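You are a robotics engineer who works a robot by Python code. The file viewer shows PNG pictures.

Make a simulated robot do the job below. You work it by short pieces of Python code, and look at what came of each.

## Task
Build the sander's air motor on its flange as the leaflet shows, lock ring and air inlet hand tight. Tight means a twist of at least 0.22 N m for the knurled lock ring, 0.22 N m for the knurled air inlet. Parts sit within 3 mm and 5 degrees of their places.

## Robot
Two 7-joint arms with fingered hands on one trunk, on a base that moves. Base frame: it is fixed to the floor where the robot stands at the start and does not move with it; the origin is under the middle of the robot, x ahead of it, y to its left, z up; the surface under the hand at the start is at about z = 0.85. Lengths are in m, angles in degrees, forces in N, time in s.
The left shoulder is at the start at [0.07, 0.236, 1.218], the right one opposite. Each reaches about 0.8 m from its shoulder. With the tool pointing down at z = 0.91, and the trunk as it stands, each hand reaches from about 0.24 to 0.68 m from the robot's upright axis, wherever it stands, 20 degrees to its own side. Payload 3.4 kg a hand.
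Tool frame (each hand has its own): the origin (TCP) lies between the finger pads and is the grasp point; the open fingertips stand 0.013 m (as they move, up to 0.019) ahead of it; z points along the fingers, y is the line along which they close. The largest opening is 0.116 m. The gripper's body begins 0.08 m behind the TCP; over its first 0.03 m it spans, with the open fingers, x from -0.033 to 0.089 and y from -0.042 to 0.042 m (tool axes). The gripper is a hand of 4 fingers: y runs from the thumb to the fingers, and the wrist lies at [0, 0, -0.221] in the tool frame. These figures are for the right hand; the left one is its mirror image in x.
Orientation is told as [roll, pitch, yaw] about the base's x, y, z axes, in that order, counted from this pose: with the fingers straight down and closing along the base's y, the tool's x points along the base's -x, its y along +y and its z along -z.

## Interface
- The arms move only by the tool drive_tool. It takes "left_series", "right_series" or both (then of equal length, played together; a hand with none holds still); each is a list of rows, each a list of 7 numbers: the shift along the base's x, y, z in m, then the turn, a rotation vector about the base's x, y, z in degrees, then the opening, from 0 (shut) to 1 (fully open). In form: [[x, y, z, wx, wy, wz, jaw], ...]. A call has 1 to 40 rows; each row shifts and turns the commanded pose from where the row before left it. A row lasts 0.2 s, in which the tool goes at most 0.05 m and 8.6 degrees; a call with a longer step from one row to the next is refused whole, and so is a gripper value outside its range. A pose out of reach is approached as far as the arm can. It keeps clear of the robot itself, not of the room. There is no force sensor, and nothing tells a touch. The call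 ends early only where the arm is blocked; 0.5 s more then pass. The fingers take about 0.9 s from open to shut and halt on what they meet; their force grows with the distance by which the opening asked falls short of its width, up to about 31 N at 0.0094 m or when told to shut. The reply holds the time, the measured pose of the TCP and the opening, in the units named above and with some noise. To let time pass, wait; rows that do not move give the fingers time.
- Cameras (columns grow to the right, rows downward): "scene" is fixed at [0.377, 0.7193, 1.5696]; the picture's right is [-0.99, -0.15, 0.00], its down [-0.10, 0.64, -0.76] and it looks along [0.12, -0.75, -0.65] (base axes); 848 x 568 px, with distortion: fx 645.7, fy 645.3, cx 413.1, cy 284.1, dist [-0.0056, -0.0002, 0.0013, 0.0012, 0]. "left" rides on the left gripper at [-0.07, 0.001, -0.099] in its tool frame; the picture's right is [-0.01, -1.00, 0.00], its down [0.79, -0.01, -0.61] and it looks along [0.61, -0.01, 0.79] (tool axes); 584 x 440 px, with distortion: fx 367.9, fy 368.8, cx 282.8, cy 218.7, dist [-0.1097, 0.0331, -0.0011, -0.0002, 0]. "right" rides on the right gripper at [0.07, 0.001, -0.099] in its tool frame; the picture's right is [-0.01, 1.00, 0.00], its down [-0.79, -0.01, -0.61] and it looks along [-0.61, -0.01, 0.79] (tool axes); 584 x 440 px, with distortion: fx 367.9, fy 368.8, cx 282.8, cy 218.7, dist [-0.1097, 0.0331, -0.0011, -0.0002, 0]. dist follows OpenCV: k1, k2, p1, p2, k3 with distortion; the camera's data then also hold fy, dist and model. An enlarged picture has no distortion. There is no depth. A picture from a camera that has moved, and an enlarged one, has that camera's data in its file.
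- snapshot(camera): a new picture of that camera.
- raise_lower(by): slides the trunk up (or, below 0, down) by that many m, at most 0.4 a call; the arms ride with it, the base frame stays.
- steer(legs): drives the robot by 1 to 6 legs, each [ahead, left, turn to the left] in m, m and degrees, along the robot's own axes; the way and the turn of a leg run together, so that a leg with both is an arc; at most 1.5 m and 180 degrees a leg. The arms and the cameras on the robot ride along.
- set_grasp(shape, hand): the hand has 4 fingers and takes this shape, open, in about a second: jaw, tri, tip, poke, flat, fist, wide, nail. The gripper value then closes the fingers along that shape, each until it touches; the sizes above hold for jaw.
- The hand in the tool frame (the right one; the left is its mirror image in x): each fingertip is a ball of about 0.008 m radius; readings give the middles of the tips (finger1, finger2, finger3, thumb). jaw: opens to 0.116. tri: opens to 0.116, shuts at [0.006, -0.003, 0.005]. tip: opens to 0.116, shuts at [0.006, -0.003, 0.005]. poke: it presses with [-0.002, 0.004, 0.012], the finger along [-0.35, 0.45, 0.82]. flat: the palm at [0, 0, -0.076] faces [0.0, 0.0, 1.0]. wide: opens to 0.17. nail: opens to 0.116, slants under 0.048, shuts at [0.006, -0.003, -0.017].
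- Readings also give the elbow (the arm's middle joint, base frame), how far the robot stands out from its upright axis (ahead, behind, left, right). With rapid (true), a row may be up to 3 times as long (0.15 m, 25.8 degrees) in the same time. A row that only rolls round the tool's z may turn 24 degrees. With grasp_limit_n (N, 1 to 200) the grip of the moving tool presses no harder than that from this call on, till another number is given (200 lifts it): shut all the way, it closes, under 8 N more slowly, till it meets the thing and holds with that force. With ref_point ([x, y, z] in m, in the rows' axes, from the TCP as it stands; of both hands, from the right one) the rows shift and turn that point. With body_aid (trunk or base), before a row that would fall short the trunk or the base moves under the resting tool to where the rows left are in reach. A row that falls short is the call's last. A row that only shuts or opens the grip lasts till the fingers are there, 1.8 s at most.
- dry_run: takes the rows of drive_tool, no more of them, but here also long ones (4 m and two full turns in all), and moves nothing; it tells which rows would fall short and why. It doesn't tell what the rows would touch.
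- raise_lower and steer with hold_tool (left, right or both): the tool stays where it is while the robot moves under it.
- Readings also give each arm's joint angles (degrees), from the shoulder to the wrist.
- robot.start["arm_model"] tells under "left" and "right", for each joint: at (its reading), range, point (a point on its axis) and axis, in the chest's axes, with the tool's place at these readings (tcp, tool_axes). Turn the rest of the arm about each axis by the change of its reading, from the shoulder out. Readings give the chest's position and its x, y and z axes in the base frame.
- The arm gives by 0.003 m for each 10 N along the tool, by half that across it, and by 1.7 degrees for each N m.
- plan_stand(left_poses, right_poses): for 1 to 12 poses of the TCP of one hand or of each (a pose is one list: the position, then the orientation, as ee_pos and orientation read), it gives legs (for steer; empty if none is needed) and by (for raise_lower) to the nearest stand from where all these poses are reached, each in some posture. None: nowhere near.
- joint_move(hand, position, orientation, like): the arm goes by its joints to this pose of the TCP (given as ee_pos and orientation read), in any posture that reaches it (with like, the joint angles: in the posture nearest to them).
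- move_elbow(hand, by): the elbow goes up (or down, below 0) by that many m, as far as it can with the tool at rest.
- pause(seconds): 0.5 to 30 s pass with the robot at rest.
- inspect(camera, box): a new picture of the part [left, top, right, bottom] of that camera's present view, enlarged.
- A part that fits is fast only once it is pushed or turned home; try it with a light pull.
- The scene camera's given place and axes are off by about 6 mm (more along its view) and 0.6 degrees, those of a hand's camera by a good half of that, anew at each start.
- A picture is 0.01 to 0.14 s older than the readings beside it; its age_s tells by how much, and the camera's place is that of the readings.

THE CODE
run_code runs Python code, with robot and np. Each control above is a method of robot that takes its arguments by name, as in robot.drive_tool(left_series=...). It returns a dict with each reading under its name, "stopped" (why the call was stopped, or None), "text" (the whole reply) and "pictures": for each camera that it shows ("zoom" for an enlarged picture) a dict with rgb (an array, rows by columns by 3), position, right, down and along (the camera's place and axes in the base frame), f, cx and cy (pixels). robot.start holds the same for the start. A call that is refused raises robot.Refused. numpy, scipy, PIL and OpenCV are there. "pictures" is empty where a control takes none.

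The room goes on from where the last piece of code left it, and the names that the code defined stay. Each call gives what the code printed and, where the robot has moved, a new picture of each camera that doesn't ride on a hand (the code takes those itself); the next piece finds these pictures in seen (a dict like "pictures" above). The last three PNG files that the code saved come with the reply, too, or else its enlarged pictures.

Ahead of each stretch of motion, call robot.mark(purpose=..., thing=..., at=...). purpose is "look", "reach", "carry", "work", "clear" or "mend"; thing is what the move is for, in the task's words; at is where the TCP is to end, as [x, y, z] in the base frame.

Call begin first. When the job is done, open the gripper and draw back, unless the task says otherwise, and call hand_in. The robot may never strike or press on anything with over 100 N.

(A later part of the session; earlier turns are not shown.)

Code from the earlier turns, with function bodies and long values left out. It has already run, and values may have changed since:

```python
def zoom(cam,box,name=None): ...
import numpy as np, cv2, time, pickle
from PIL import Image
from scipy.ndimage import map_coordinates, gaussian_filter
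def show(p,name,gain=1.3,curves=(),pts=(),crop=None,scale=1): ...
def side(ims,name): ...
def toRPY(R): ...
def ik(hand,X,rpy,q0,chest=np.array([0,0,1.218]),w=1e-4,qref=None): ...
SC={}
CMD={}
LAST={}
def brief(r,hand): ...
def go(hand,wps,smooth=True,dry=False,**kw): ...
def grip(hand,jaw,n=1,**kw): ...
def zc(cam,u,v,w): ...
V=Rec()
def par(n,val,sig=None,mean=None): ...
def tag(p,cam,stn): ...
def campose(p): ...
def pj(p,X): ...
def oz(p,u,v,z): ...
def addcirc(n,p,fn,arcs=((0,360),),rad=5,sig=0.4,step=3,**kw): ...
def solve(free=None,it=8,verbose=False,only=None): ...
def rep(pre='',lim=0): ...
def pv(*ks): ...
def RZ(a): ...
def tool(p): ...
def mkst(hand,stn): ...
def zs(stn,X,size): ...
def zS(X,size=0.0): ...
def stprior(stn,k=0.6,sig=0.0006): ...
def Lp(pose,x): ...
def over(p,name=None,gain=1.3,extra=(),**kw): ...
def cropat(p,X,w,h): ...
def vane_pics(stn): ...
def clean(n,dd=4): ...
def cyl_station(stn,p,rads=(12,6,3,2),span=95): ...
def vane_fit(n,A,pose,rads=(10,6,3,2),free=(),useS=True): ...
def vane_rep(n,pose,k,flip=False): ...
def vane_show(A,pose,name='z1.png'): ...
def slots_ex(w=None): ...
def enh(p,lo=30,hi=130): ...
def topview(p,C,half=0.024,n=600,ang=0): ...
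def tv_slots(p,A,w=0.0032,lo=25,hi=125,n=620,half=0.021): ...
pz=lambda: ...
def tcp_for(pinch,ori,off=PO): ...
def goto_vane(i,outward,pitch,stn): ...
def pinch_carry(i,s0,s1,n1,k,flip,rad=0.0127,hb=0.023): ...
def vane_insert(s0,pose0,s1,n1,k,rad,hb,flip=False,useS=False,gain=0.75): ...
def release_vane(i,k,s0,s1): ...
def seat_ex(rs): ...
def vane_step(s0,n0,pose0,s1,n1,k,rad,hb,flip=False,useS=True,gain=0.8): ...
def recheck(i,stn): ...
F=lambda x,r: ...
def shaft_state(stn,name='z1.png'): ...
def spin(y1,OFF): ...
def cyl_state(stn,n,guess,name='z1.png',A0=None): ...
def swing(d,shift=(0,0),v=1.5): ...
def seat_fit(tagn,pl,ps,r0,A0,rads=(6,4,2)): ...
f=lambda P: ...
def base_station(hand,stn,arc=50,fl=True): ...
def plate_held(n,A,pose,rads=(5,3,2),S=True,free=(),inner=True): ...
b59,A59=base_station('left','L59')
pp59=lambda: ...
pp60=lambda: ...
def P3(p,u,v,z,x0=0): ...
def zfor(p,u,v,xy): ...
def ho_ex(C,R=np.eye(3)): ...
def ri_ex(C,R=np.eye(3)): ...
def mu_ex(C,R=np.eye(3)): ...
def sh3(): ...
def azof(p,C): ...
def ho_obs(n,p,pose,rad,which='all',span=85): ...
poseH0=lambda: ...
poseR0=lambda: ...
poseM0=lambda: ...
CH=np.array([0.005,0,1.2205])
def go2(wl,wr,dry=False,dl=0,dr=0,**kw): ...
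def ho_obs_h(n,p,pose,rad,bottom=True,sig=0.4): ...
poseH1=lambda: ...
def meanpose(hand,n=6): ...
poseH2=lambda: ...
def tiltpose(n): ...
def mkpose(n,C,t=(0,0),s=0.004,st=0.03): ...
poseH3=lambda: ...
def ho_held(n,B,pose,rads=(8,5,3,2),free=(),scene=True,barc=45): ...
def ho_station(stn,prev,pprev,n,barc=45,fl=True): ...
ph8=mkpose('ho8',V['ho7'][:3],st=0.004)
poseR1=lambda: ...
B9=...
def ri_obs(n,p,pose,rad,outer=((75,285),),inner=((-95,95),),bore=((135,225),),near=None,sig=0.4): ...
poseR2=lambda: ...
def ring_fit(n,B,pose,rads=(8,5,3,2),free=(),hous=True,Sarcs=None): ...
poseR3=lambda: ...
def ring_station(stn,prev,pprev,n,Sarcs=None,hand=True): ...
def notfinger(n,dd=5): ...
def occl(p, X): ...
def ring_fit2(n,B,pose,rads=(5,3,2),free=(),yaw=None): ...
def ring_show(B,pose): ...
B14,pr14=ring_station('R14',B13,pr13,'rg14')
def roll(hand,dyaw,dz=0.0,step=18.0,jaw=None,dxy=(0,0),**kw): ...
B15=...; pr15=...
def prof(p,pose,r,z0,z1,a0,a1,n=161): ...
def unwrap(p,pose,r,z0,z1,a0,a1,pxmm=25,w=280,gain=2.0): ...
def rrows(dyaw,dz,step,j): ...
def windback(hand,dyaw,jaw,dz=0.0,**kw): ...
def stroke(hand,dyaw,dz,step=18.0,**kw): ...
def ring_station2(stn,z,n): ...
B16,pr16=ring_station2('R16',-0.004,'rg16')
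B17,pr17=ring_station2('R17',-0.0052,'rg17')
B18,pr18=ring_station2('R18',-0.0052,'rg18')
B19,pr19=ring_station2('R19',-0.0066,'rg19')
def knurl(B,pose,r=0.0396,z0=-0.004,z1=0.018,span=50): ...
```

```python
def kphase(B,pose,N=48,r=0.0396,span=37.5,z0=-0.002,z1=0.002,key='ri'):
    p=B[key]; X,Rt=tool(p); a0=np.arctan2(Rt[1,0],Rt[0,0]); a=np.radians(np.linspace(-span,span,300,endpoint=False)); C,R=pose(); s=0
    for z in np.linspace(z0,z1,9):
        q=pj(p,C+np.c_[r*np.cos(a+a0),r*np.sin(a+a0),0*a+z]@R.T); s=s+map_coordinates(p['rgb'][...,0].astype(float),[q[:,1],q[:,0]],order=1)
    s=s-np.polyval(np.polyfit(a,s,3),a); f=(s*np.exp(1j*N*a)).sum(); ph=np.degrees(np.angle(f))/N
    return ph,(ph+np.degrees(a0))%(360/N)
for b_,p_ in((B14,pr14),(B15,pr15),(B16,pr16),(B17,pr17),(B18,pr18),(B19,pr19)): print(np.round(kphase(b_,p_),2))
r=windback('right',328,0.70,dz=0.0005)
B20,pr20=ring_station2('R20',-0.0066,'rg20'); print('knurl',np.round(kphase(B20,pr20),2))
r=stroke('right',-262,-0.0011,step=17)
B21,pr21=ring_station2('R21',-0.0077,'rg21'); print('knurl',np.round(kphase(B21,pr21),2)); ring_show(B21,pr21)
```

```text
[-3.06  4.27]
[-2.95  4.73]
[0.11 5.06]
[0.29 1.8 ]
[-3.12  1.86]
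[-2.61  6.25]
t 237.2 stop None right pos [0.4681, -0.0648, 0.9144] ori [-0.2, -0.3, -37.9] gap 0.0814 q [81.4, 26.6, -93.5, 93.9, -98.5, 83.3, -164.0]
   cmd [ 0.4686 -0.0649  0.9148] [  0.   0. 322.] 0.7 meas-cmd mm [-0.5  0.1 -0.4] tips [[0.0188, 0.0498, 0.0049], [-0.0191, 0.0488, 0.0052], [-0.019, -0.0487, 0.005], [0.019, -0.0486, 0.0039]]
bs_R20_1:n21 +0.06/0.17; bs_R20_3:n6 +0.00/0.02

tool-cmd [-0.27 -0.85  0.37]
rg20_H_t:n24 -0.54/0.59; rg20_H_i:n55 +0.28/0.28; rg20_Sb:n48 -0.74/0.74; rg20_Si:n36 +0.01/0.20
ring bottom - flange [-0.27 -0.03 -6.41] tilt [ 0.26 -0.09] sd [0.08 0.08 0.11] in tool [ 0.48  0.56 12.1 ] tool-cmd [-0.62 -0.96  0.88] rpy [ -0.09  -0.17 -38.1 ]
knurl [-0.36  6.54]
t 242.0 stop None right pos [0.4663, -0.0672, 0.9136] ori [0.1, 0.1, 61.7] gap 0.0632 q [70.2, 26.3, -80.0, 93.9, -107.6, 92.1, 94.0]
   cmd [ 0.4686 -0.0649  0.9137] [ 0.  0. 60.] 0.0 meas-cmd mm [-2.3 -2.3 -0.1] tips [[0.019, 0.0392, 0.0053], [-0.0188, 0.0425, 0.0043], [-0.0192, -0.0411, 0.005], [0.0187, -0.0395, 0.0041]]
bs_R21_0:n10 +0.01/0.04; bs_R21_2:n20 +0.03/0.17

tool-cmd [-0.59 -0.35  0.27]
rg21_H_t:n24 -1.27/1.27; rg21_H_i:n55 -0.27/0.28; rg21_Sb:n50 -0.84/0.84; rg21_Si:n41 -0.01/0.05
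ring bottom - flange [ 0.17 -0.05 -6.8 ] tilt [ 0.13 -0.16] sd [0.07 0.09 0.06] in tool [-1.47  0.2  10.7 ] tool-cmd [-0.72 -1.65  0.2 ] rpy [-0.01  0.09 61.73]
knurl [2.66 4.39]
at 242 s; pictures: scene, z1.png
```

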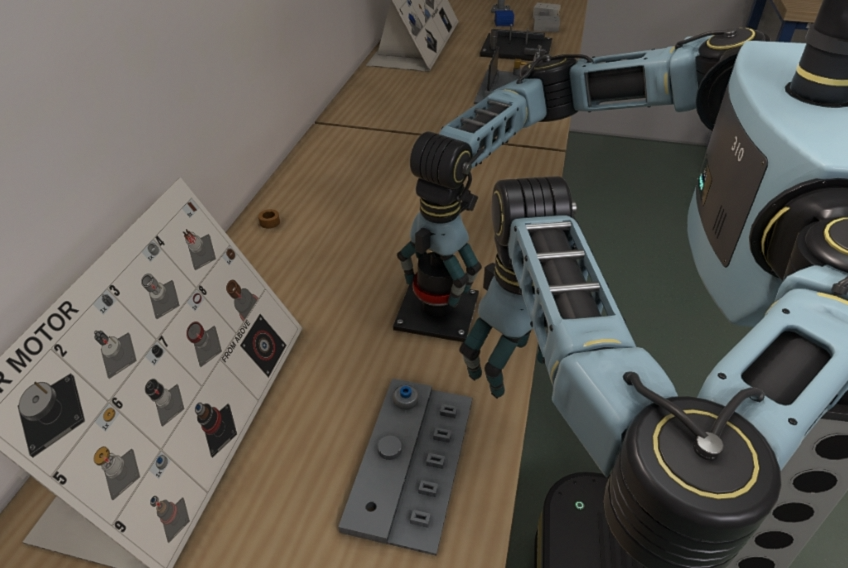

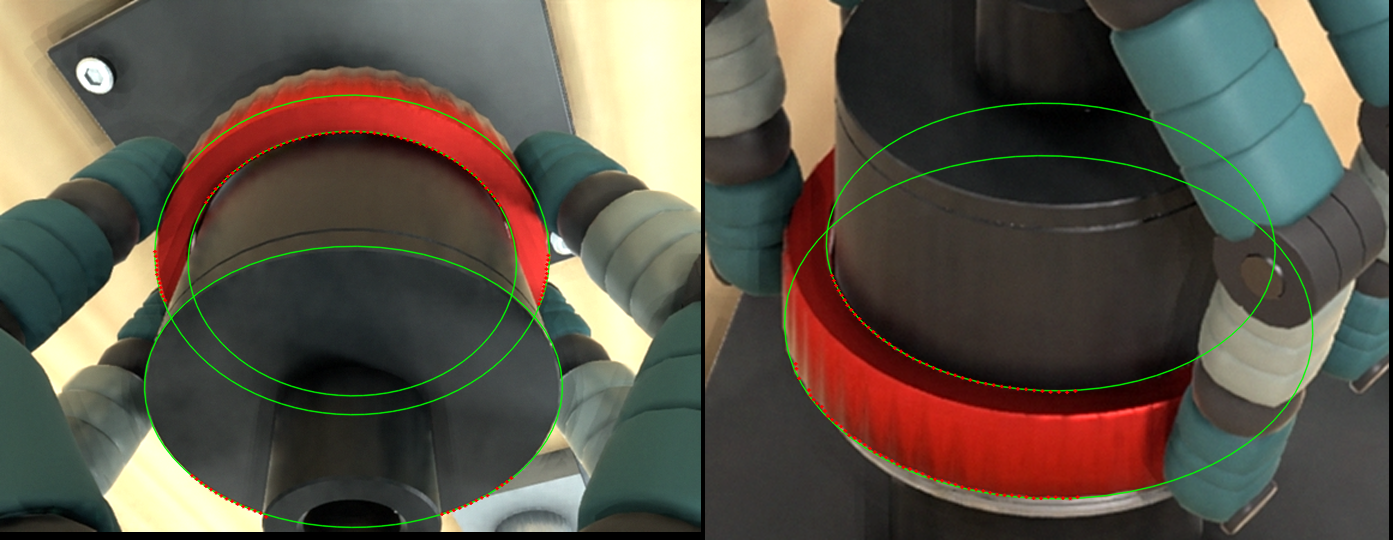

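```python
Sf=tag(zoom('scene',[0,0,848,568]),'scene','S')
Sb=tag(zoom('scene',[500,335,848,568]),'scene','S')
print('table edge',[np.round(oz(Sf,u,v,0.8497),3) for u,v in((565,152),(527,440),(507,560))])
Lf=tag(zoom('left',[0,0,584,440]),'left','L61')
print(b59.keys() if isinstance(b59,dict) else type(b59))
side([show(b59,None,gain=1.6),show(robot.start['pictures']['left'],None,gain=1.6),show(Lf,None,gain=1.6)],'z1.png')
side([show(robot.start['pictures']['scene'],None,gain=1.8),show(Sb,None,gain=2.2)],'z2.png')
```

```text
table edge [array([ 0.249, -0.664,  0.85 ]), array([0.313, 0.168, 0.85 ]), array([0.331, 0.343, 0.85 ])]
dict_keys(['position', 'right', 'down', 'along', 'f', 'cx', 'cy', 'fy', 'dist', 'model', 'age_s', 'rgb', 'cam', 'st', 'R', 'o'])
at 242 s; pictures: z1.png, z2.png
```

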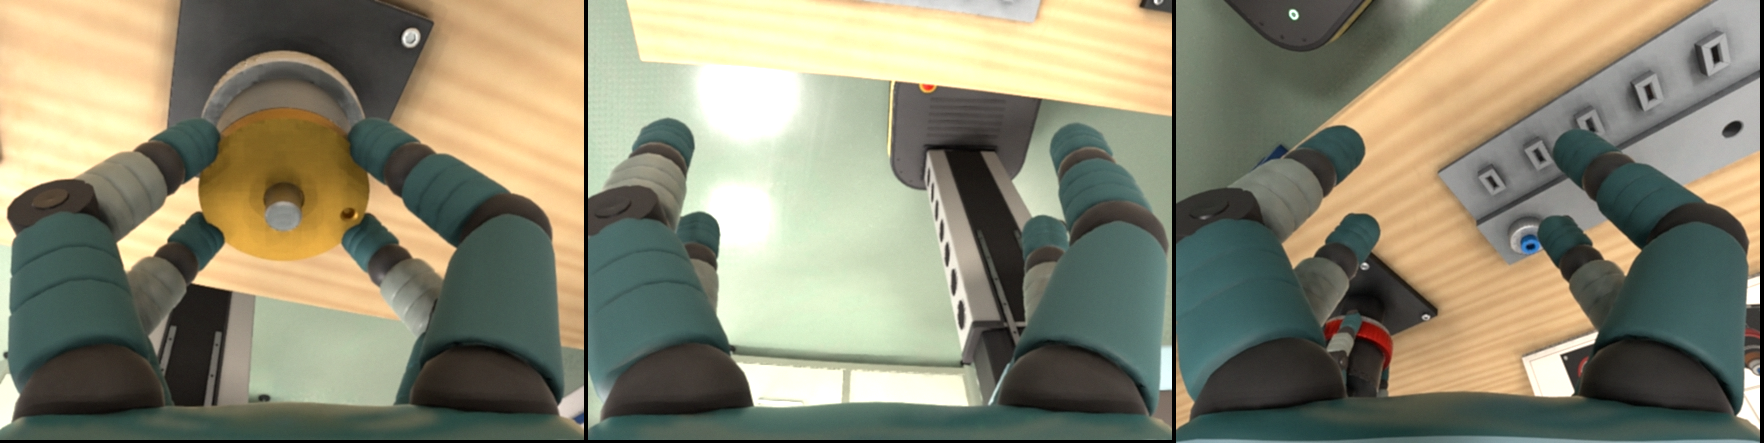

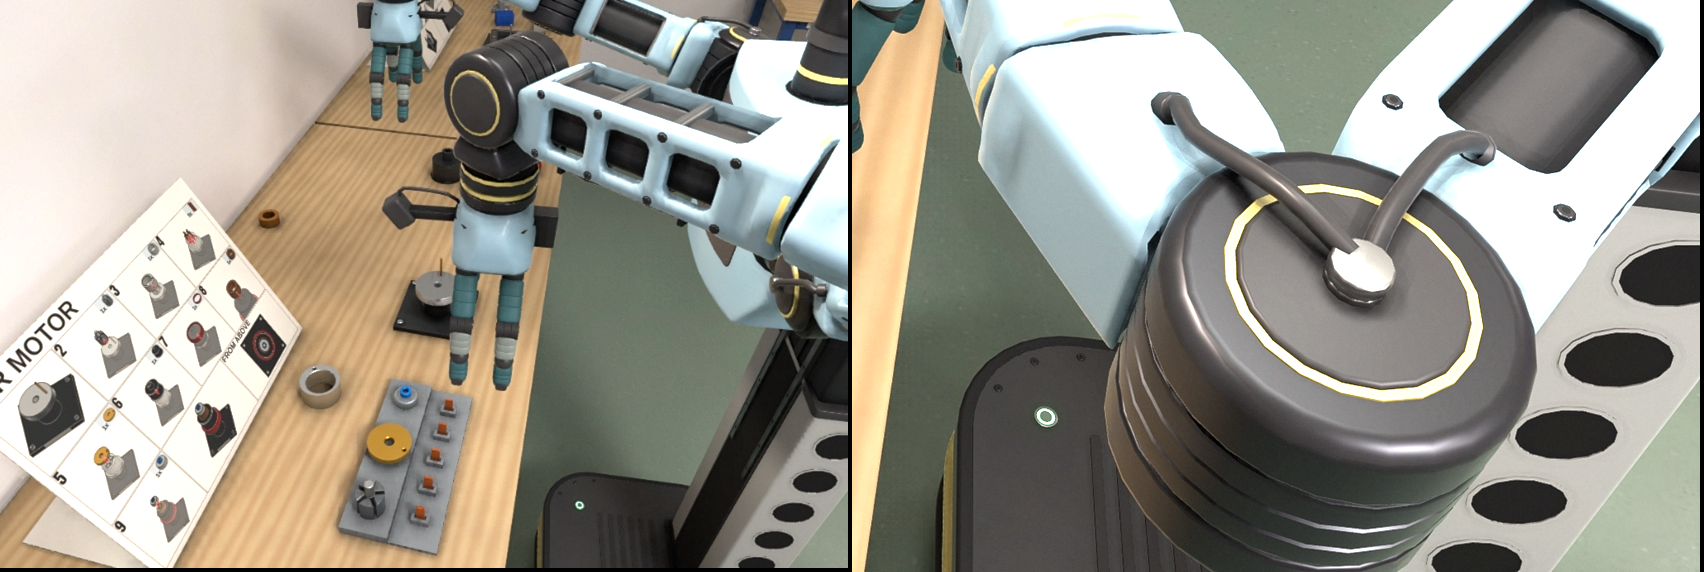

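```python
za=tag(zoom('left',[0,0,320,241]),'left','L61'); zb=tag(zoom('left',[30,110,150,200]),'left','L61'); zc_=zc('scene',775,45,142)
side([show(za,None,gain=2.0),show(zb,None,gain=2.2),show(zc_,None,gain=2.2,scale=0.78)],'z1.png')
for z in(0.2,0.25,0.3):
    print(z,'scene front',np.round(oz(Sf,546,510,z),3),np.round(oz(Sf,541,560,z),3),'side',np.round(oz(Sf,620,474,z),3),'btn',np.round(oz(Sf,579,505,z),3),'| left btn',np.round(oz(Lf,118,14,z),3),'front',np.round(oz(Lf,175,18,z),3))
o,_=campose(Lf); print(o,'edge',[np.round(oz(Lf,u,v,0.8497),3) for u,v in((300,3),(180,95),(60,178))],'floor under edge',np.round(oz(Lf,240,45,0),3))
print('chest bottom',[np.round(zfor(Sf,738,318,(x,0.0)),3) for x in(0.0,0.05)], [np.round(oz(Sf,738,318,z),3) for z in(0.95,1.0,1.05)])
```

```text
0.2 scene front [ 0.209 -0.13   0.2  ] [ 0.219 -0.005  0.2  ] side [ 0.029 -0.257  0.2  ] btn [ 0.131 -0.155  0.2  ] | left btn [ 0.13  -0.135  0.2  ] front [ 0.218 -0.04   0.2  ]
0.25 scene front [ 0.215 -0.099  0.25 ] [0.224 0.021 0.25 ] side [ 0.041 -0.221  0.25 ] btn [ 0.14  -0.123  0.25 ] | left btn [ 0.139 -0.115  0.25 ] front [ 0.223 -0.025  0.25 ]
0.3 scene front [ 0.221 -0.068  0.3  ] [0.23  0.048 0.3  ] side [ 0.054 -0.186  0.3  ] btn [ 0.149 -0.092  0.3  ] | left btn [ 0.148 -0.096  0.3  ] front [ 0.227 -0.011  0.3  ]
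[0.2947 0.2171 1.1017] edge [array([0.318, 0.213, 0.85 ]), array([0.308, 0.11 , 0.85 ]), array([ 0.288, -0.025,  0.85 ])] floor under edge [ 0.368 -0.002  0.   ]
chest bottom [array([ 0.03 , -0.014,  0.952]), array([0.039, 0.005, 0.968])] [array([ 0.029, -0.016,  0.95 ]), array([0.056, 0.042, 1.   ]), array([0.084, 0.101, 1.05 ])]
at 242 s; pictures: z1.png
```

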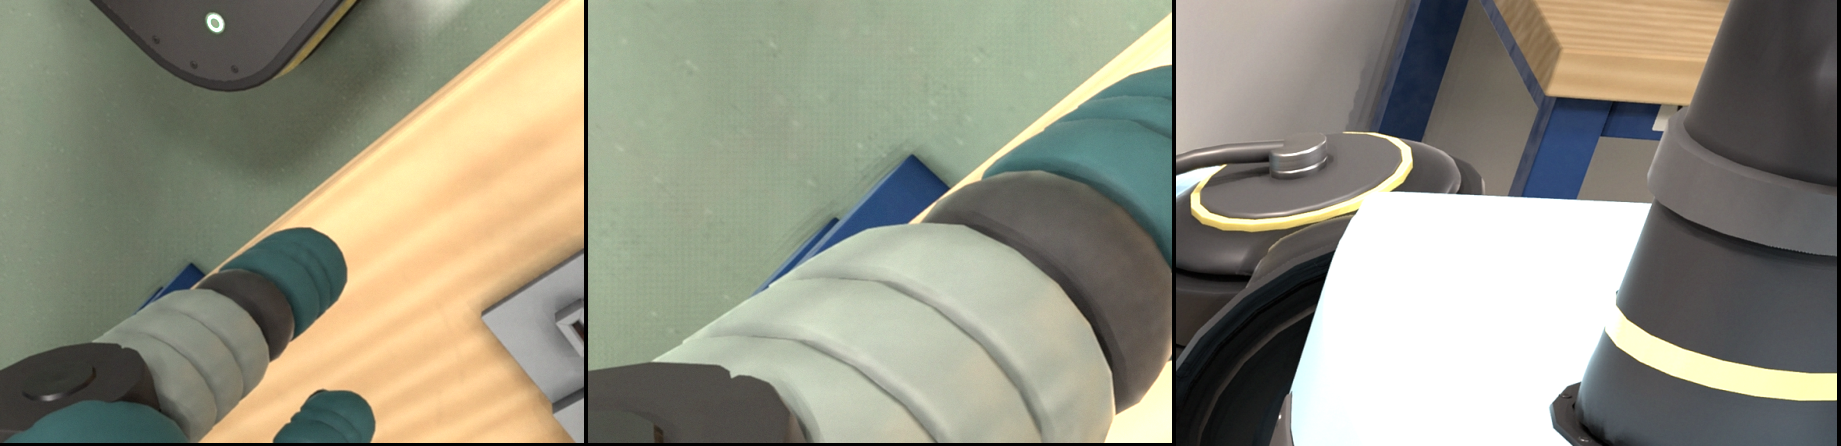

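```python
p=SC['muf']
print('table back edge',[np.round(oz(p,(u-1280)/0.75,v/0.75,0.8497),4) for u,v in((1625,2),(1515,138),(1407,273))])
for d in(0.20,0.21,0.22,0.23):
    for z in(0.865,0.94):
        q,e=ik('right',np.array([0.831-d,-0.2715,z]),[0,0,5],np.array([75,30,-90,40,-90,75,120.]),chest=CH); print(d,z,np.round(q),round(e*1e3,1))
c=CMD['right'][0].copy()
WM=[(c+[0,0,0.085],[0,0,55],None,0.025),([0.58,-0.24,0.985],[0,0,10],0.6,0.035),([0.610,-0.2715,0.945],[0,0,5],0.55,0.025)]
j0=CMD['right'][2]; CMD['right'][2]=0.75; go('right',WM+[([0.610,-0.2715,0.864],None,0.45,0.025)],dry=True); CMD['right'][2]=j0
side([show(p,None,gain=1.8,crop=(100,0,600,400),scale=1.6),show(B21['S'],None,gain=1.8)],'z1.png')
```

```text
table back edge [array([ 0.8842, -0.4663,  0.8497]), array([ 0.8951, -0.3409,  0.8497]), array([ 0.9041, -0.2316,  0.8497])]
0.2 0.865 [ 77.  16. -91.  24. -91.  76.  93.] 0.0
0.2 0.94 [ 84.  24. -91.  39. -91.  84. 100.] 0.0
0.21 0.865 [ 77.  22. -92.  36. -92.  76.  99.] 0.0
0.21 0.94 [ 84.  28. -91.  46. -91.  84. 103.] 0.0
0.22 0.865 [ 77.  27. -92.  44. -93.  76. 103.] 0.0
0.22 0.94 [ 84.  31. -91.  52. -92.  84. 106.] 0.0
0.23 0.865 [ 77.  30. -92.  50. -93.  76. 106.] 0.0
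0.23 0.94 [ 84.  34. -91.  57. -92.  84. 109.] 0.0
17 rows: every row is in reach
at 242 s; pictures: scene, z1.png
```

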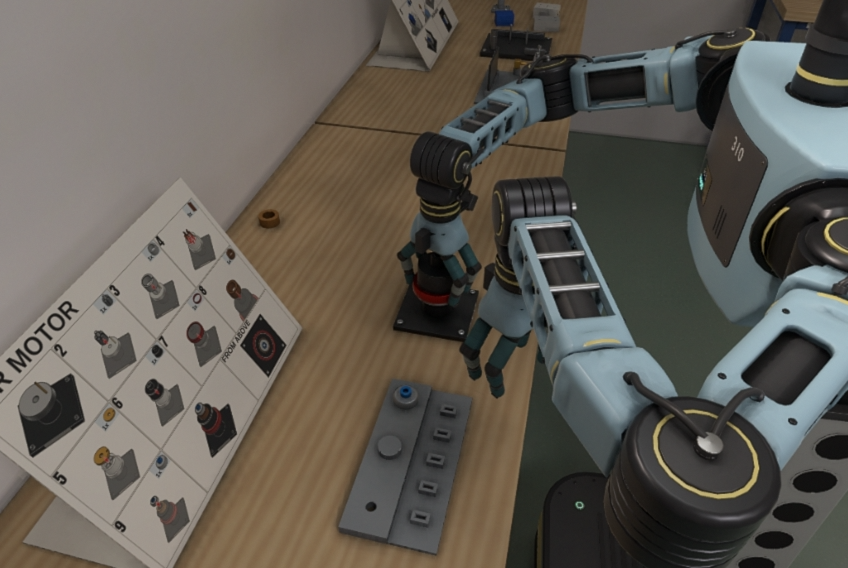

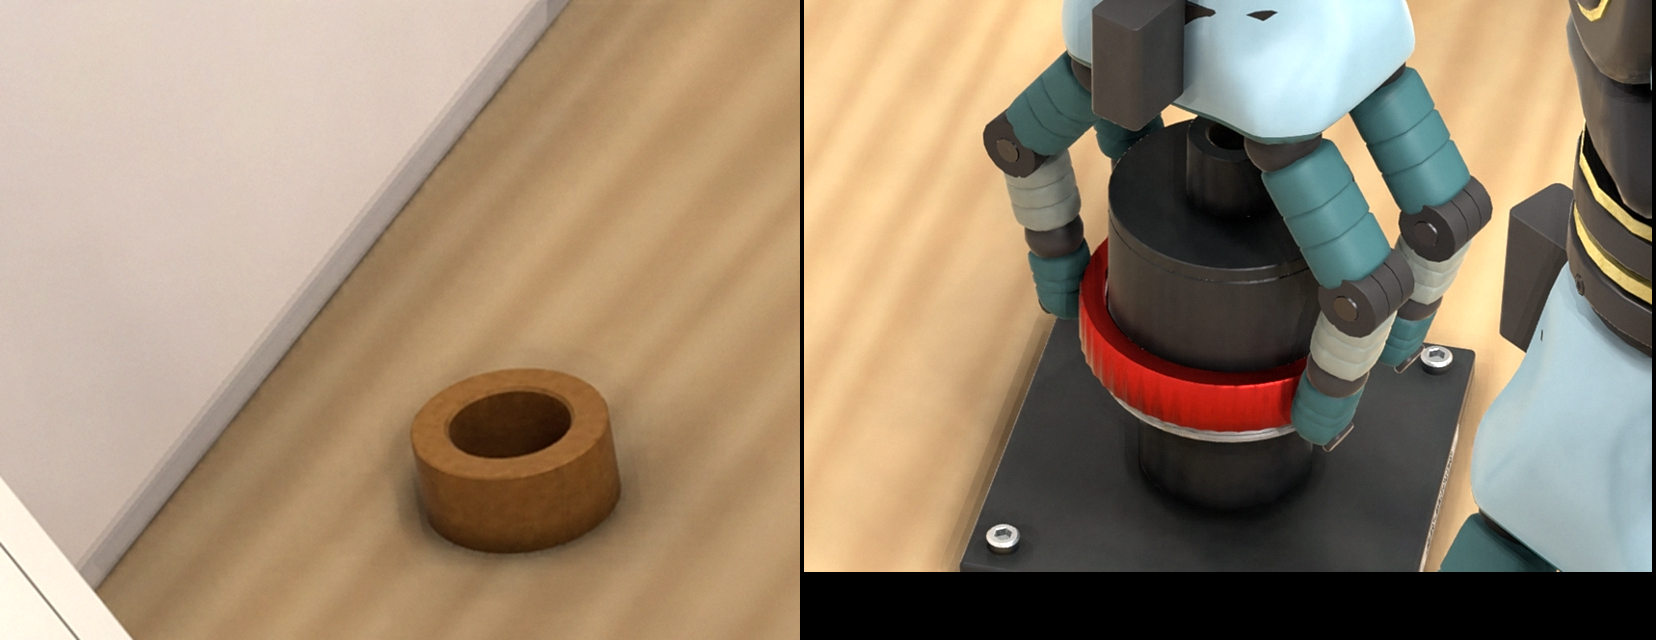

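```python
robot.mark(purpose='clear',thing='lock ring',at=[0.4686,-0.0649,1.0])
r=grip('right',0.74)
B22,pr22=ring_station2('R22',-0.0068,'rg22'); print('knurl',np.round(kphase(B22,pr22),2))
c=CMD['right'][0].copy()
WM=[(c+[0,0,0.088],[0,0,52],None,0.028),([0.55,-0.265,0.985],[0,0,5],0.6,0.035)]
t=go('right',WM,dry=True)
robot.mark(purpose='reach',thing='muffler',at=[0.831,-0.2715,0.866])
r=go('right',WM)
S23=zS(V['fl']+[0,0,0.015])
pr23=mkpose('rg23',V['rg22'][:3],st=0.004,s=0.002); az=azof(S23,V['fl'])
for rad in(4,3,2):
    addcirc('rg23_Sb',S23,lambda:(Lp(pr23,[0,0,0]),V['riD'][0],pr23()[1]),arcs=((az-78,az+78),),rad=rad,pol=1,ch=(-1,0.9,0.3),step=1.5,thr=2,sig=0.6)
    addcirc('rg23_Si',S23,lambda:(Lp(pr23,[0,0,V['riL'][1]]),V['riL'][0],pr23()[1]),arcs=((az-75,az+75),),rad=rad,pol=1,ch=(1,-0.9,-0.3),step=2,thr=2)
    addcirc('rg23_St',S23,lambda:(Lp(pr23,[0,0,V['riH'][0]]),V['riT'][0],pr23()[1]),arcs=((az+88,az+120),(az-120,az-88)),rad=rad,pol=1,ch=(-0.6,1,0.3),step=1.5,thr=2,sig=0.6)
    solve(free=['rg23'])
rep('rg23'); print((V['rg23'][:3]-V['fl'])*1e3,np.degrees(V['rg23'][3:]))
side([over(S23,gain=1.8,crop=cropat(S23,V['fl']+[0,0,0.015],380,380),scale=1.7,extra=ho_ex(V['ho8'][:3])[2:]),unwrap(S23,ph8,0.0354,-0.018,0.016,az-12,az+12,gain=1.8,pxmm=19),unwrap(B9['S'],ph8,0.0354,-0.018,0.016,az-12,az+12,gain=1.8,pxmm=19)],'z1.png')
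```

```text
t 243.5 stop None right pos [0.4675, -0.0645, 0.9127] ori [0.2, 0.0, 60.1] gap 0.0864 q [70.1, 26.1, -79.9, 93.7, -107.7, 92.0, 95.6]
   cmd [ 0.4686 -0.0649  0.9137] [ 0.  0. 60.] 0.74 meas-cmd mm [-1.1  0.4 -1. ] tips [[0.0189, 0.0509, 0.0043], [-0.0192, 0.0523, 0.0052], [-0.0186, -0.0512, 0.0056], [0.0182, -0.0511, 0.0048]]
bs_R22_0:n10 +0.04/0.16; bs_R22_2:n21 +0.00/0.09

tool-cmd [-0.25  0.36 -0.19]
rg22_H_t:n24 -1.39/1.39; rg22_H_i:n55 -0.26/0.46; rg22_Sb:n51 -0.94/0.94; rg22_Si:n41 -0.01/0.20
ring bottom - flange [ 0.16 -0.11 -6.85] tilt [ 0.13 -0.11] sd [0.07 0.09 0.06] in tool [ 0.02 -0.13 10.38] tool-cmd [-0.3  -0.26 -0.17] rpy [ 0.08  0.01 60.08]
knurl [-3.16  4.42]
12 rows: every row is in reach
t 246.4 stop None right pos [0.5497, -0.266, 0.9834] ori [0.2, 0.1, 4.8] gap 0.0698 q [74.6, 44.6, -68.7, 80.8, -102.5, 98.2, 118.5]
   cmd [ 0.55  -0.265  0.985] [0. 0. 5.] 0.6 meas-cmd mm [-0.3 -1.  -1.6] tips [[0.0186, 0.0432, 0.0053], [-0.0189, 0.0418, 0.005], [-0.0187, -0.0413, 0.0057], [0.0186, -0.0433, 0.0045]]
rg23_Sb:n103 -0.50/0.52; rg23_Si:n75 +0.23/0.23; rg23_St:n42 -0.22/0.36
[-0.0331 -1.2847 -8.0361] [0.144  0.0056]
at 246 s; pictures: scene, z1.png
```

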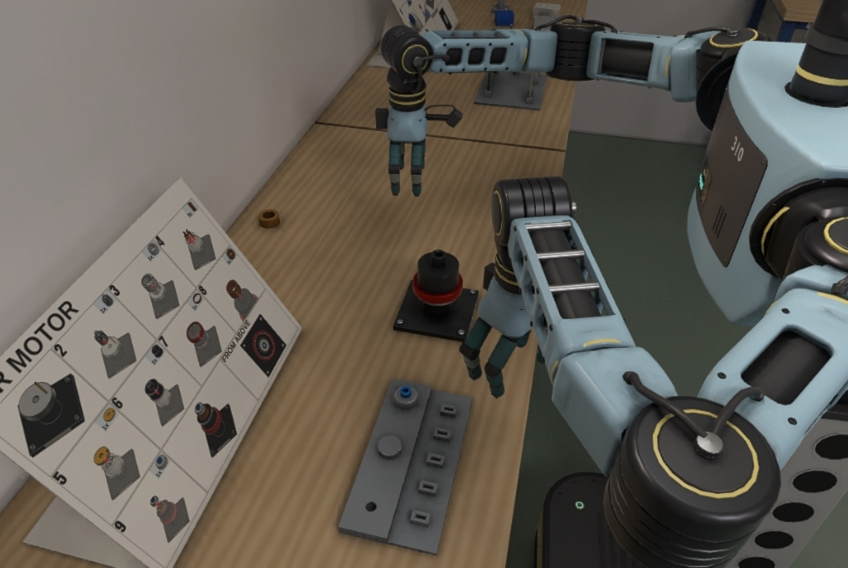

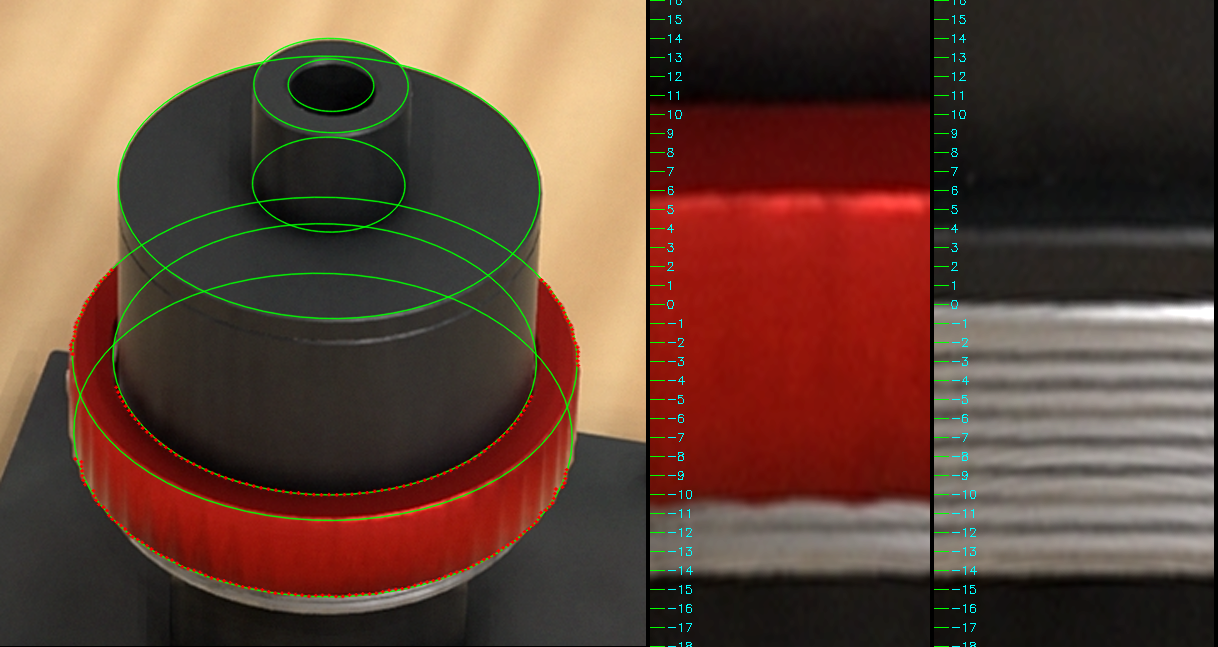

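```python
def steer(leg):
    b0=np.array(LAST['robot x, y, heading'])
    r=robot.steer(legs=[leg]); b1=np.array(r['robot x, y, heading']); print('base',b0,'->',b1,'chest',r['chest position'])
    for h in('left','right'):
        Q=RZ(np.radians(b1[2]-b0[2])); CMD[h][0]=Q@(CMD[h][0]-[b0[0],b0[1],0])+[b1[0],b1[1],0]; CMD[h][1]=CMD[h][1]+[0,0,b1[2]-b0[2]]
    brief(r,'left'); brief(r,'right'); return r
r=steer([0.215,0.0,0.0])
b=mkst('right','R24'); stprior('R24',0.0,0.002)
par('mu1',[V['mu'][0],V['mu'][1]+0.0025,0.8497],[0.01,0.01,0.002]); poseM1=lambda:(V['mu1'],np.eye(3))
B24={'mu':zs('R24',V['mu1']+[0,0,0.01],0.09),'full':tag(zoom('right',[0,0,584,440]),'right','R24')}
side([over(B24['mu'],gain=1.5,extra=mu_ex(V['mu1'])),over(B24['full'],gain=1.5)],'z1.png')
```

```text
base [ 0.0003 -0.0028 -0.    ] -> [ 0.2161 -0.0001 -0.    ] chest [0.217, -0.0, 1.2163]
t 249.0 stop None left pos [0.5623, 0.1717, 1.0008] ori [0.0, 0.0, 139.8] gap 0.0639 q [84.2, 59.0, -82.8, 133.4, -90.9, 93.5, 124.1]
   cmd [0.5658 0.1727 1.    ] [  0.   0. 140.] 0.55 meas-cmd mm [-3.5 -1.   0.8] tips [[-0.0192, 0.0406, 0.0036], [0.019, 0.0403, 0.0056], [0.0193, -0.0406, 0.0048], [-0.0177, -0.0403, 0.0039]]
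t 249.0 stop None right pos [0.7616, -0.2662, 0.985] ori [0.1, 0.0, 4.8] gap 0.0698 q [74.6, 44.5, -68.7, 80.9, -102.5, 98.1, 118.6]
   cmd [ 0.7658 -0.2623  0.985 ] [0. 0. 5.] 0.6 meas-cmd mm [-4.2 -3.9  0. ] tips [[0.0186, 0.0432, 0.0053], [-0.0189, 0.0418, 0.005], [-0.0187, -0.0413, 0.0057], [0.0186, -0.0433, 0.0045]]
at 249 s; pictures: scene, z1.png
```

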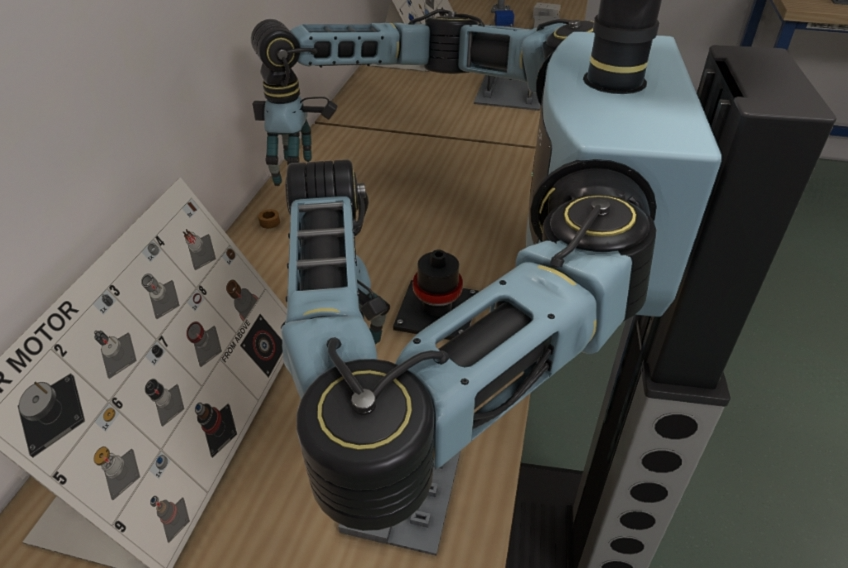

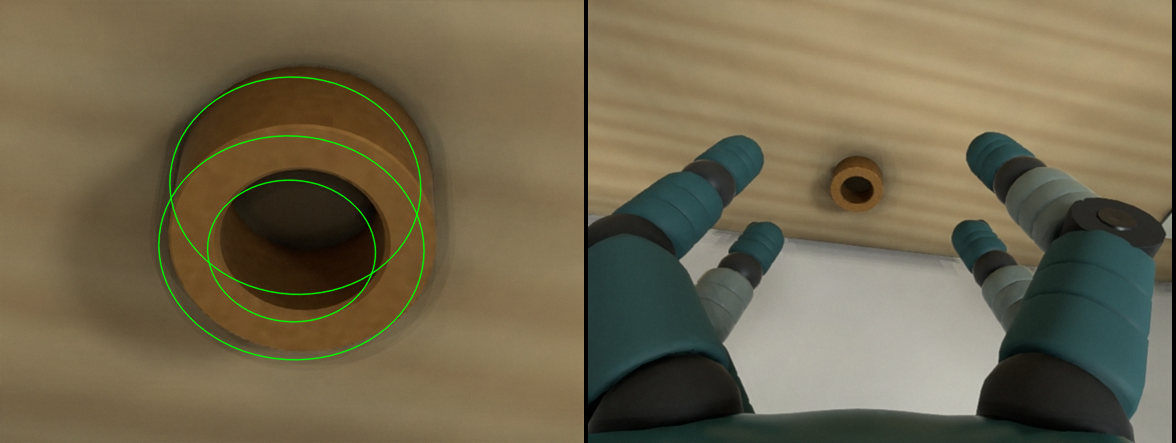

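```python
V['mu1'][:2]+=[-0.002,0.002]
par('muI',[0.0124,0.0178],[0.001,0.001])
def mu_obs(n,p,pose,rad,table=True,far=((95,265),),sig=0.4):
    C,R=pose(); o,_=campose(p); v=R.T@(o-C); az=np.degrees(np.arctan2(v[1],v[0])); A=lambda a:tuple((az+x,az+y) for x,y in a)
    top=lambda:Lp(pose,[0,0,V['muH'][0]])
    if far: addcirc(n+'_t',p,lambda:(top(),V['muD'][0],pose()[1]),arcs=A(far),rad=rad,pol=1,ch=(-0.7,0.2,1),step=3,sig=sig*1.3,thr=0.7)
    addcirc(n+'_i',p,lambda:(Lp(pose,[0,0,V['muI'][1]]),V['muI'][0],pose()[1]),arcs=A(((-70,70),)),rad=rad,pol=1,ch=(1,0.3,-0.3),step=4,thr=1.0,sig=sig)
    addcirc(n+'_b',p,lambda:(Lp(pose,[0,0,0]),V['muD'][0],pose()[1]),arcs=A(((-55,55),)),rad=rad,pol=1,ch=(-0.7,0.2,1),step=3,sig=sig*2,thr=0.5)
for rad in(10,6,3,2):
    mu_obs('muR24',B24['mu'],poseM1,rad); solve(free=['mu1','muI'],only=['muR24'])
rep('muR24'); pv('mu1','muI'); X,Rt=tool(B24['mu']); print('tool',X,toRPY(Rt),'mu-tool',(V['mu1']-X)*1e3,'tool-cmd',(X-CMD['right'][0])*1e3)
side([over(B24['mu'],gain=2.0,scale=1.5)],'z1.png')
```

```text
muR24_t:n56 +0.02/0.23; muR24_i:n35 -0.03/0.13; muR24_b:n36 -0.02/0.15
mu1 [ 829.12 -269.74  850.22] +- [0.18 0.03 0.28]
muI [12.37 17.64] +- [0.08 0.19]
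tool [ 0.7626 -0.2659  0.9863] [ 0.1369 -0.0278  4.7289] mu-tool [  66.5458   -3.8506 -136.115 ] tool-cmd [-3.2276 -3.586   1.3318]
at 249 s; pictures: z1.png
```

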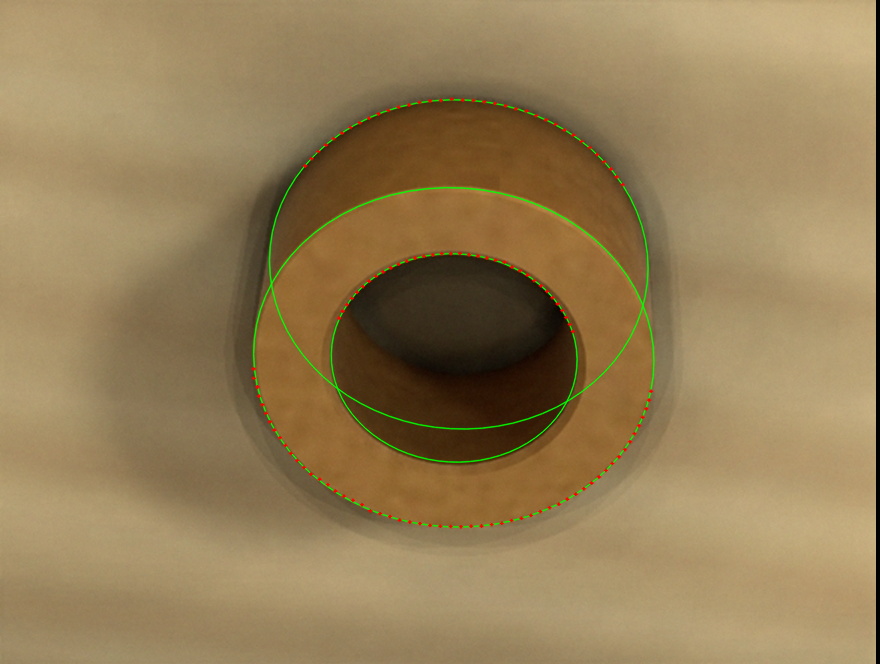

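```python
c=CMD['right'][0].copy(); d=V['mu1']-X; tg=c+d+[0.0003,0,0.0175]
W=[(tg+[0,0,0.045],None,0.5,0.03),(tg,None,0.38,0.015)]
t=go('right',W,dry=True)
if t.startswith('every'):
    r=go('right',W)
    b=mkst('right','R25'); stprior('R25',0.0,0.002)
    par('mu2',V['mu1'],[0.01,0.01,0.005]); poseM2=lambda:(V['mu2'],np.eye(3))
    B25={'mu':zs('R25',V['mu1']+[0,0,0.012],0.10),'S':zS(V['mu1']+[0,0,0.04])}
    for rad in(14,8,4,2):
        mu_obs('muR25',B25['mu'],poseM2,rad,far=((75,100),(150,210),(260,285))); solve(free=['mu2'],only=['muR25'])
    rep('muR25'); pv('mu2'); X,Rt=tool(B25['mu']); print('tool',X,toRPY(Rt),'in tool',Rt.T@(V['mu2']-X)*1e3)
    side([over(B25['mu'],gain=2.0,scale=1.3),over(B25['S'],gain=1.8)],'z1.png')
```

```text
9 rows: every row is in reach
t 251.4 stop None right pos [0.8285, -0.2694, 0.8647] ori [0.1, 0.1, 4.8] gap 0.0446 q [70.5, 24.8, -73.1, 42.0, -108.0, 82.3, 101.0]
   cmd [ 0.8326 -0.2662  0.8664] [0. 0. 5.] 0.38 meas-cmd mm [-4.1 -3.2 -1.7] tips [[0.0185, 0.0296, 0.0042], [-0.019, 0.0299, 0.0047], [-0.0193, -0.0301, 0.0041], [0.0189, -0.0296, 0.0037]]
muR25_t:n36 +0.14/0.25; muR25_i:n35 +0.19/0.25; muR25_b:n36 -0.26/0.26
mu2 [ 829.93 -269.59  850.95] +- [0.09 0.03 0.15]
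tool [ 0.8315 -0.2692  0.8673] [0.0367 0.0782 4.8814] in tool [ 1.5682 -0.281  16.3585]
at 251 s; pictures: scene, z1.png
```

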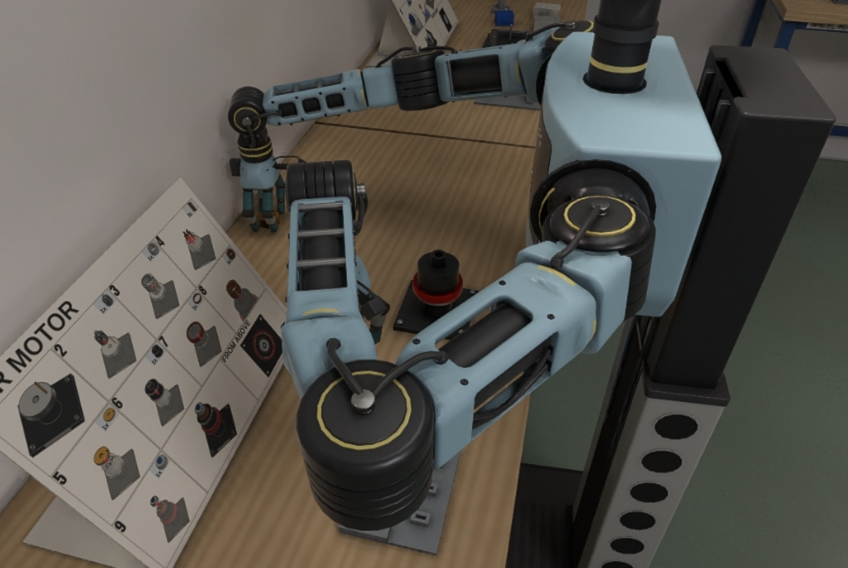

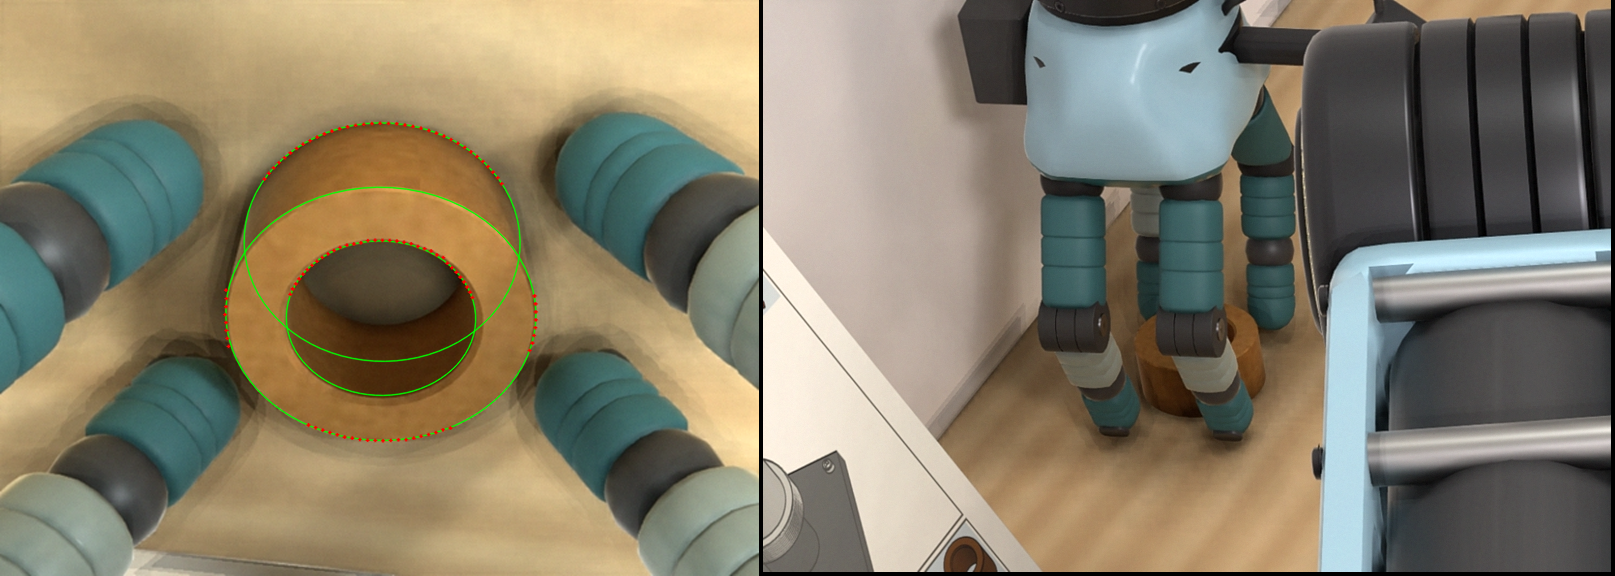

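```python
c=CMD['right'][0].copy()
r=go('right',[(c+[-0.001,-0.0004,0.0],None,0.30,0.003)],smooth=False)
r=grip('right',0.0,grasp_limit_n=10)
b=mkst('right','R26'); stprior('R26',0.0,0.002); B26={'mu':zs('R26',V['mu2']+[0,0,0.012],0.10)}
par('mu3',V['mu2'],[0.01,0.01,0.005]); poseM3=lambda:(V['mu3'],np.eye(3))
for rad in(10,5,2):
    mu_obs('muR26',B26['mu'],poseM3,rad,far=((80,100),(160,200),(260,280))); solve(free=['mu3'],only=['muR26'])
X,Rt=tool(B26['mu']); print('in tool',Rt.T@(V['mu3']-X)*1e3)
if 0.012<r['right_finger_gap']<0.03:
    robot.mark(purpose='carry',thing='muffler',at=[0.468,-0.065,0.97])
    c=CMD['right'][0].copy()
    r=go('right',[(c+[-0.003,0,0.03],None,None,0.016),(c+[-0.06,0.04,0.125],None,None,0.035)])
    b=mkst('right','R27'); X,Rt=tool(b); B27={'mu':zs('R27',X+Rt@[0,0,0.004],0.10)}
    side([over(B26['mu'],gain=2.0),over(B27['mu'],gain=2.0)],'z1.png')
    if 0.012<r['right_finger_gap']<0.03: r=steer([-0.213,0.0,0.0])
```

```text
t 252.2 stop None right pos [0.8289, -0.2702, 0.8652] ori [0.1, 0.1, 4.8] gap 0.034 q [70.3, 25.3, -73.1, 42.9, -108.0, 82.4, 101.3]
   cmd [ 0.8316 -0.2666  0.8664] [0. 0. 5.] 0.3 meas-cmd mm [-2.7 -3.6 -1.2] tips [[0.0194, 0.0229, 0.0041], [-0.0188, 0.0233, 0.0045], [-0.0194, -0.0228, 0.0043], [0.0191, -0.0251, 0.0038]]
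t 254.0 stop None right pos [0.8282, -0.2703, 0.8667] ori [0.1, 0.1, 4.8] gap 0.0203 q [70.3, 25.5, -73.1, 43.4, -108.0, 82.5, 101.6]
   cmd [ 0.8316 -0.2666  0.8664] [0. 0. 5.] 0.0 meas-cmd mm [-3.4 -3.7  0.3] tips [[0.0186, 0.0165, 0.0035], [-0.0191, 0.0167, 0.0042], [-0.0193, -0.0173, 0.0032], [0.0188, -0.0178, 0.0039]]
in tool [ 0.154  -0.8619 15.9662]
t 256.4 stop None right pos [0.7678, -0.2307, 0.9905] ori [0.1, 0.0, 4.8] gap 0.0205 q [75.8, 39.3, -69.1, 79.5, -103.1, 99.2, 122.2]
   cmd [ 0.7716 -0.2266  0.9914] [0. 0. 5.] 0.0 meas-cmd mm [-3.8 -4.1 -0.9] tips [[0.0186, 0.0165, 0.0035], [-0.0191, 0.0167, 0.0042], [-0.0193, -0.0173, 0.0032], [0.0189, -0.0174, 0.0039]]
base [ 0.2161 -0.0001 -0.    ] -> [-0.0043 -0.0022  0.4   ] chest [0.0036, -0.0002, 1.2168]
t 258.8 stop None left pos [0.349, 0.1717, 0.9983] ori [0.0, 0.1, 140.1] gap 0.0639 q [84.1, 58.9, -82.8, 133.3, -90.9, 93.5, 124.1]
   cmd [0.3442 0.173  1.    ] [  0.    0.  140.4] 0.55 meas-cmd mm [ 4.8 -1.3 -1.7] tips [[-0.0192, 0.0406, 0.0036], [0.019, 0.0403, 0.0056], [0.0193, -0.0406, 0.0048], [-0.0177, -0.0403, 0.0039]]
t 258.8 stop None right pos [0.5553, -0.2275, 0.989] ori [0.1, 0.1, 5.0] gap 0.0205 q [75.7, 39.2, -69.1, 79.3, -103.1, 99.2, 122.1]
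   cmd [ 0.5528 -0.2248  0.9914] [0.  0.  5.4] 0.0 meas-cmd mm [ 2.5 -2.7 -2.4] tips [[0.0186, 0.0165, 0.0035], [-0.0191, 0.0167, 0.0042], [-0.0193, -0.0173, 0.0032], [0.0189, -0.0174, 0.0039]]
at 259 s; pictures: scene, z1.png
```

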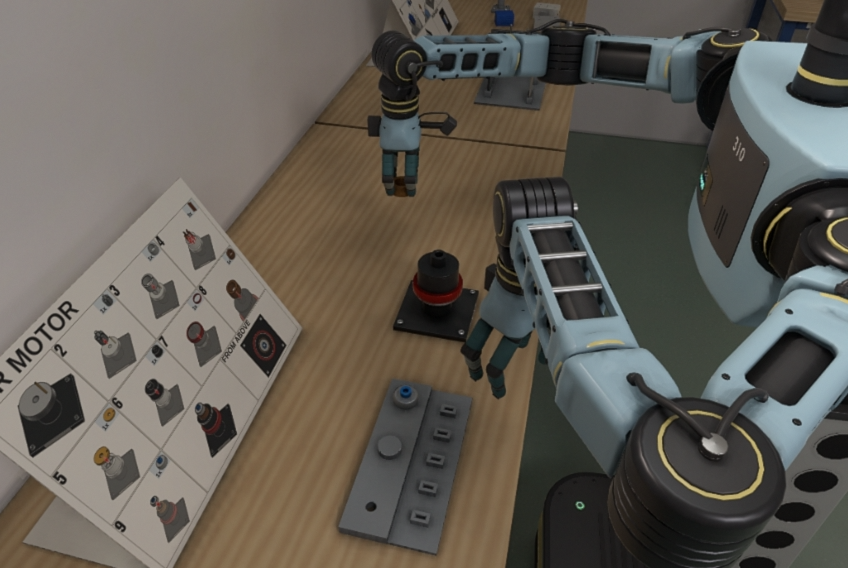

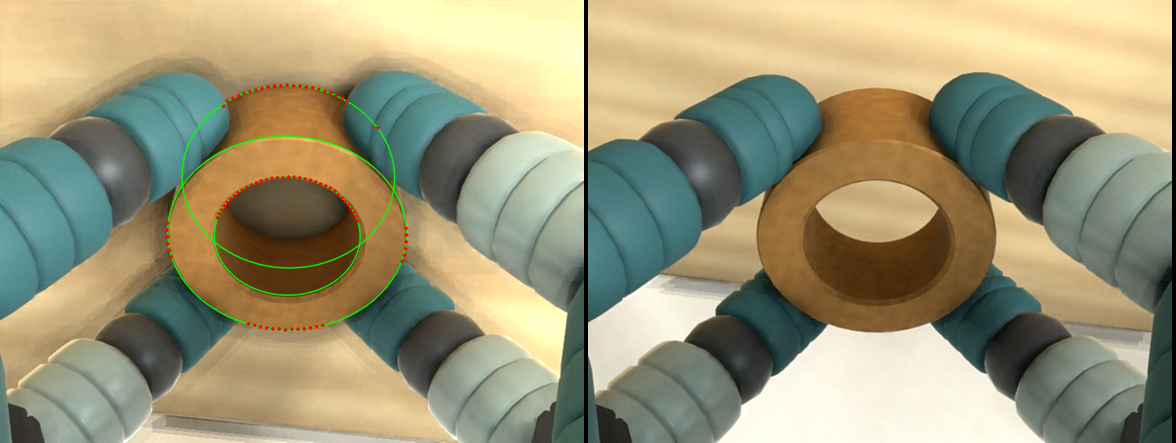

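```python
b=mkst('right','R28'); X,Rt=tool(b); print(X,toRPY(Rt))
CMD['right'][0]=X+[0.0,-0.0005,-0.001]; CMD['right'][1]=np.array([0,0,5.2])
bl=mkst('left','L62'); Xl,Rl=tool(bl); print(Xl,toRPY(Rl)); CMD['left'][0]=Xl+[0.001,0,0]; CMD['left'][1]=np.array([0,0,140.3])
r=go('right',[([0.478,-0.085,1.003],[0,0,8],None,0.035),([0.4682,-0.0648,0.996],[0,0,8],None,0.015)])
def mu_station(stn,n,inhand=(0.00015,-0.00086,0.016)):
    b,B=base_station('right',stn,fl=False); X,Rt=tool(B['fl']); B['mu']=zs(stn,X+Rt@[0,0,0.008],0.10); B['S']=zS(X+Rt@[0,0,0.02])
    p=B['fl']; az=azof(p,V['fl'])
    for rad in(6,3,2):
        addcirc('ri'+stn+'_i',p,lambda:(Lp(pr22,[0,0,V['riL'][1]]),V['riL'][0],pr22()[1]),arcs=((az-50,az+50),),rad=rad,pol=1,ch=(1,-0.9,-0.3),step=2,thr=2)
        solve(free=['st_'+stn])
    X,Rt=tool(B['mu']); po=mkpose(n,X+Rt@np.array(inhand),st=0.01,s=0.002); rep('ri'+stn); rep('bs_'+stn); return B,po
B29,pm29=mu_station('R29','mu29')
side([over(B29['fl'],gain=1.6,extra=ho_ex(V['ho8'][:3])[2:]),over(B29['mu'],gain=1.8,extra=mu_ex(*pm29())),over(B29['S'],gain=1.8,crop=cropat(B29['S'],pm29()[0],330,300),scale=2,extra=mu_ex(*pm29())+ho_ex(V['ho8'][:3])[2:])],'z1.png')
```

```text
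[ 0.5554 -0.2283  0.9908] [0.1116 0.145  5.0842]
[0.3481 0.1731 0.999 ] [  0.1441  -0.0099 140.0767]
t 261.6 stop None right pos [0.4668, -0.0627, 0.9959] ori [0.0, 0.3, 7.8] gap 0.0206 q [74.6, 25.0, -71.3, 95.5, -102.9, 103.1, 149.2]
   cmd [ 0.4682 -0.0648  0.996 ] [0. 0. 8.] 0.0 meas-cmd mm [-1.4  2.1 -0.1] tips [[0.0186, 0.0165, 0.0035], [-0.0191, 0.0167, 0.0042], [-0.0189, -0.016, 0.004], [0.0189, -0.0174, 0.0039]]
bs_R29_1:n28 -0.01/0.03; bs_R29_3:n32 -0.07/0.15

tool-cmd [-0.26  1.    0.37]
riR29_i:n50 +0.00/0.08
bs_R29_1:n28 -0.03/0.03; bs_R29_3:n32 -0.09/0.16
at 262 s; pictures: scene, z1.png
```

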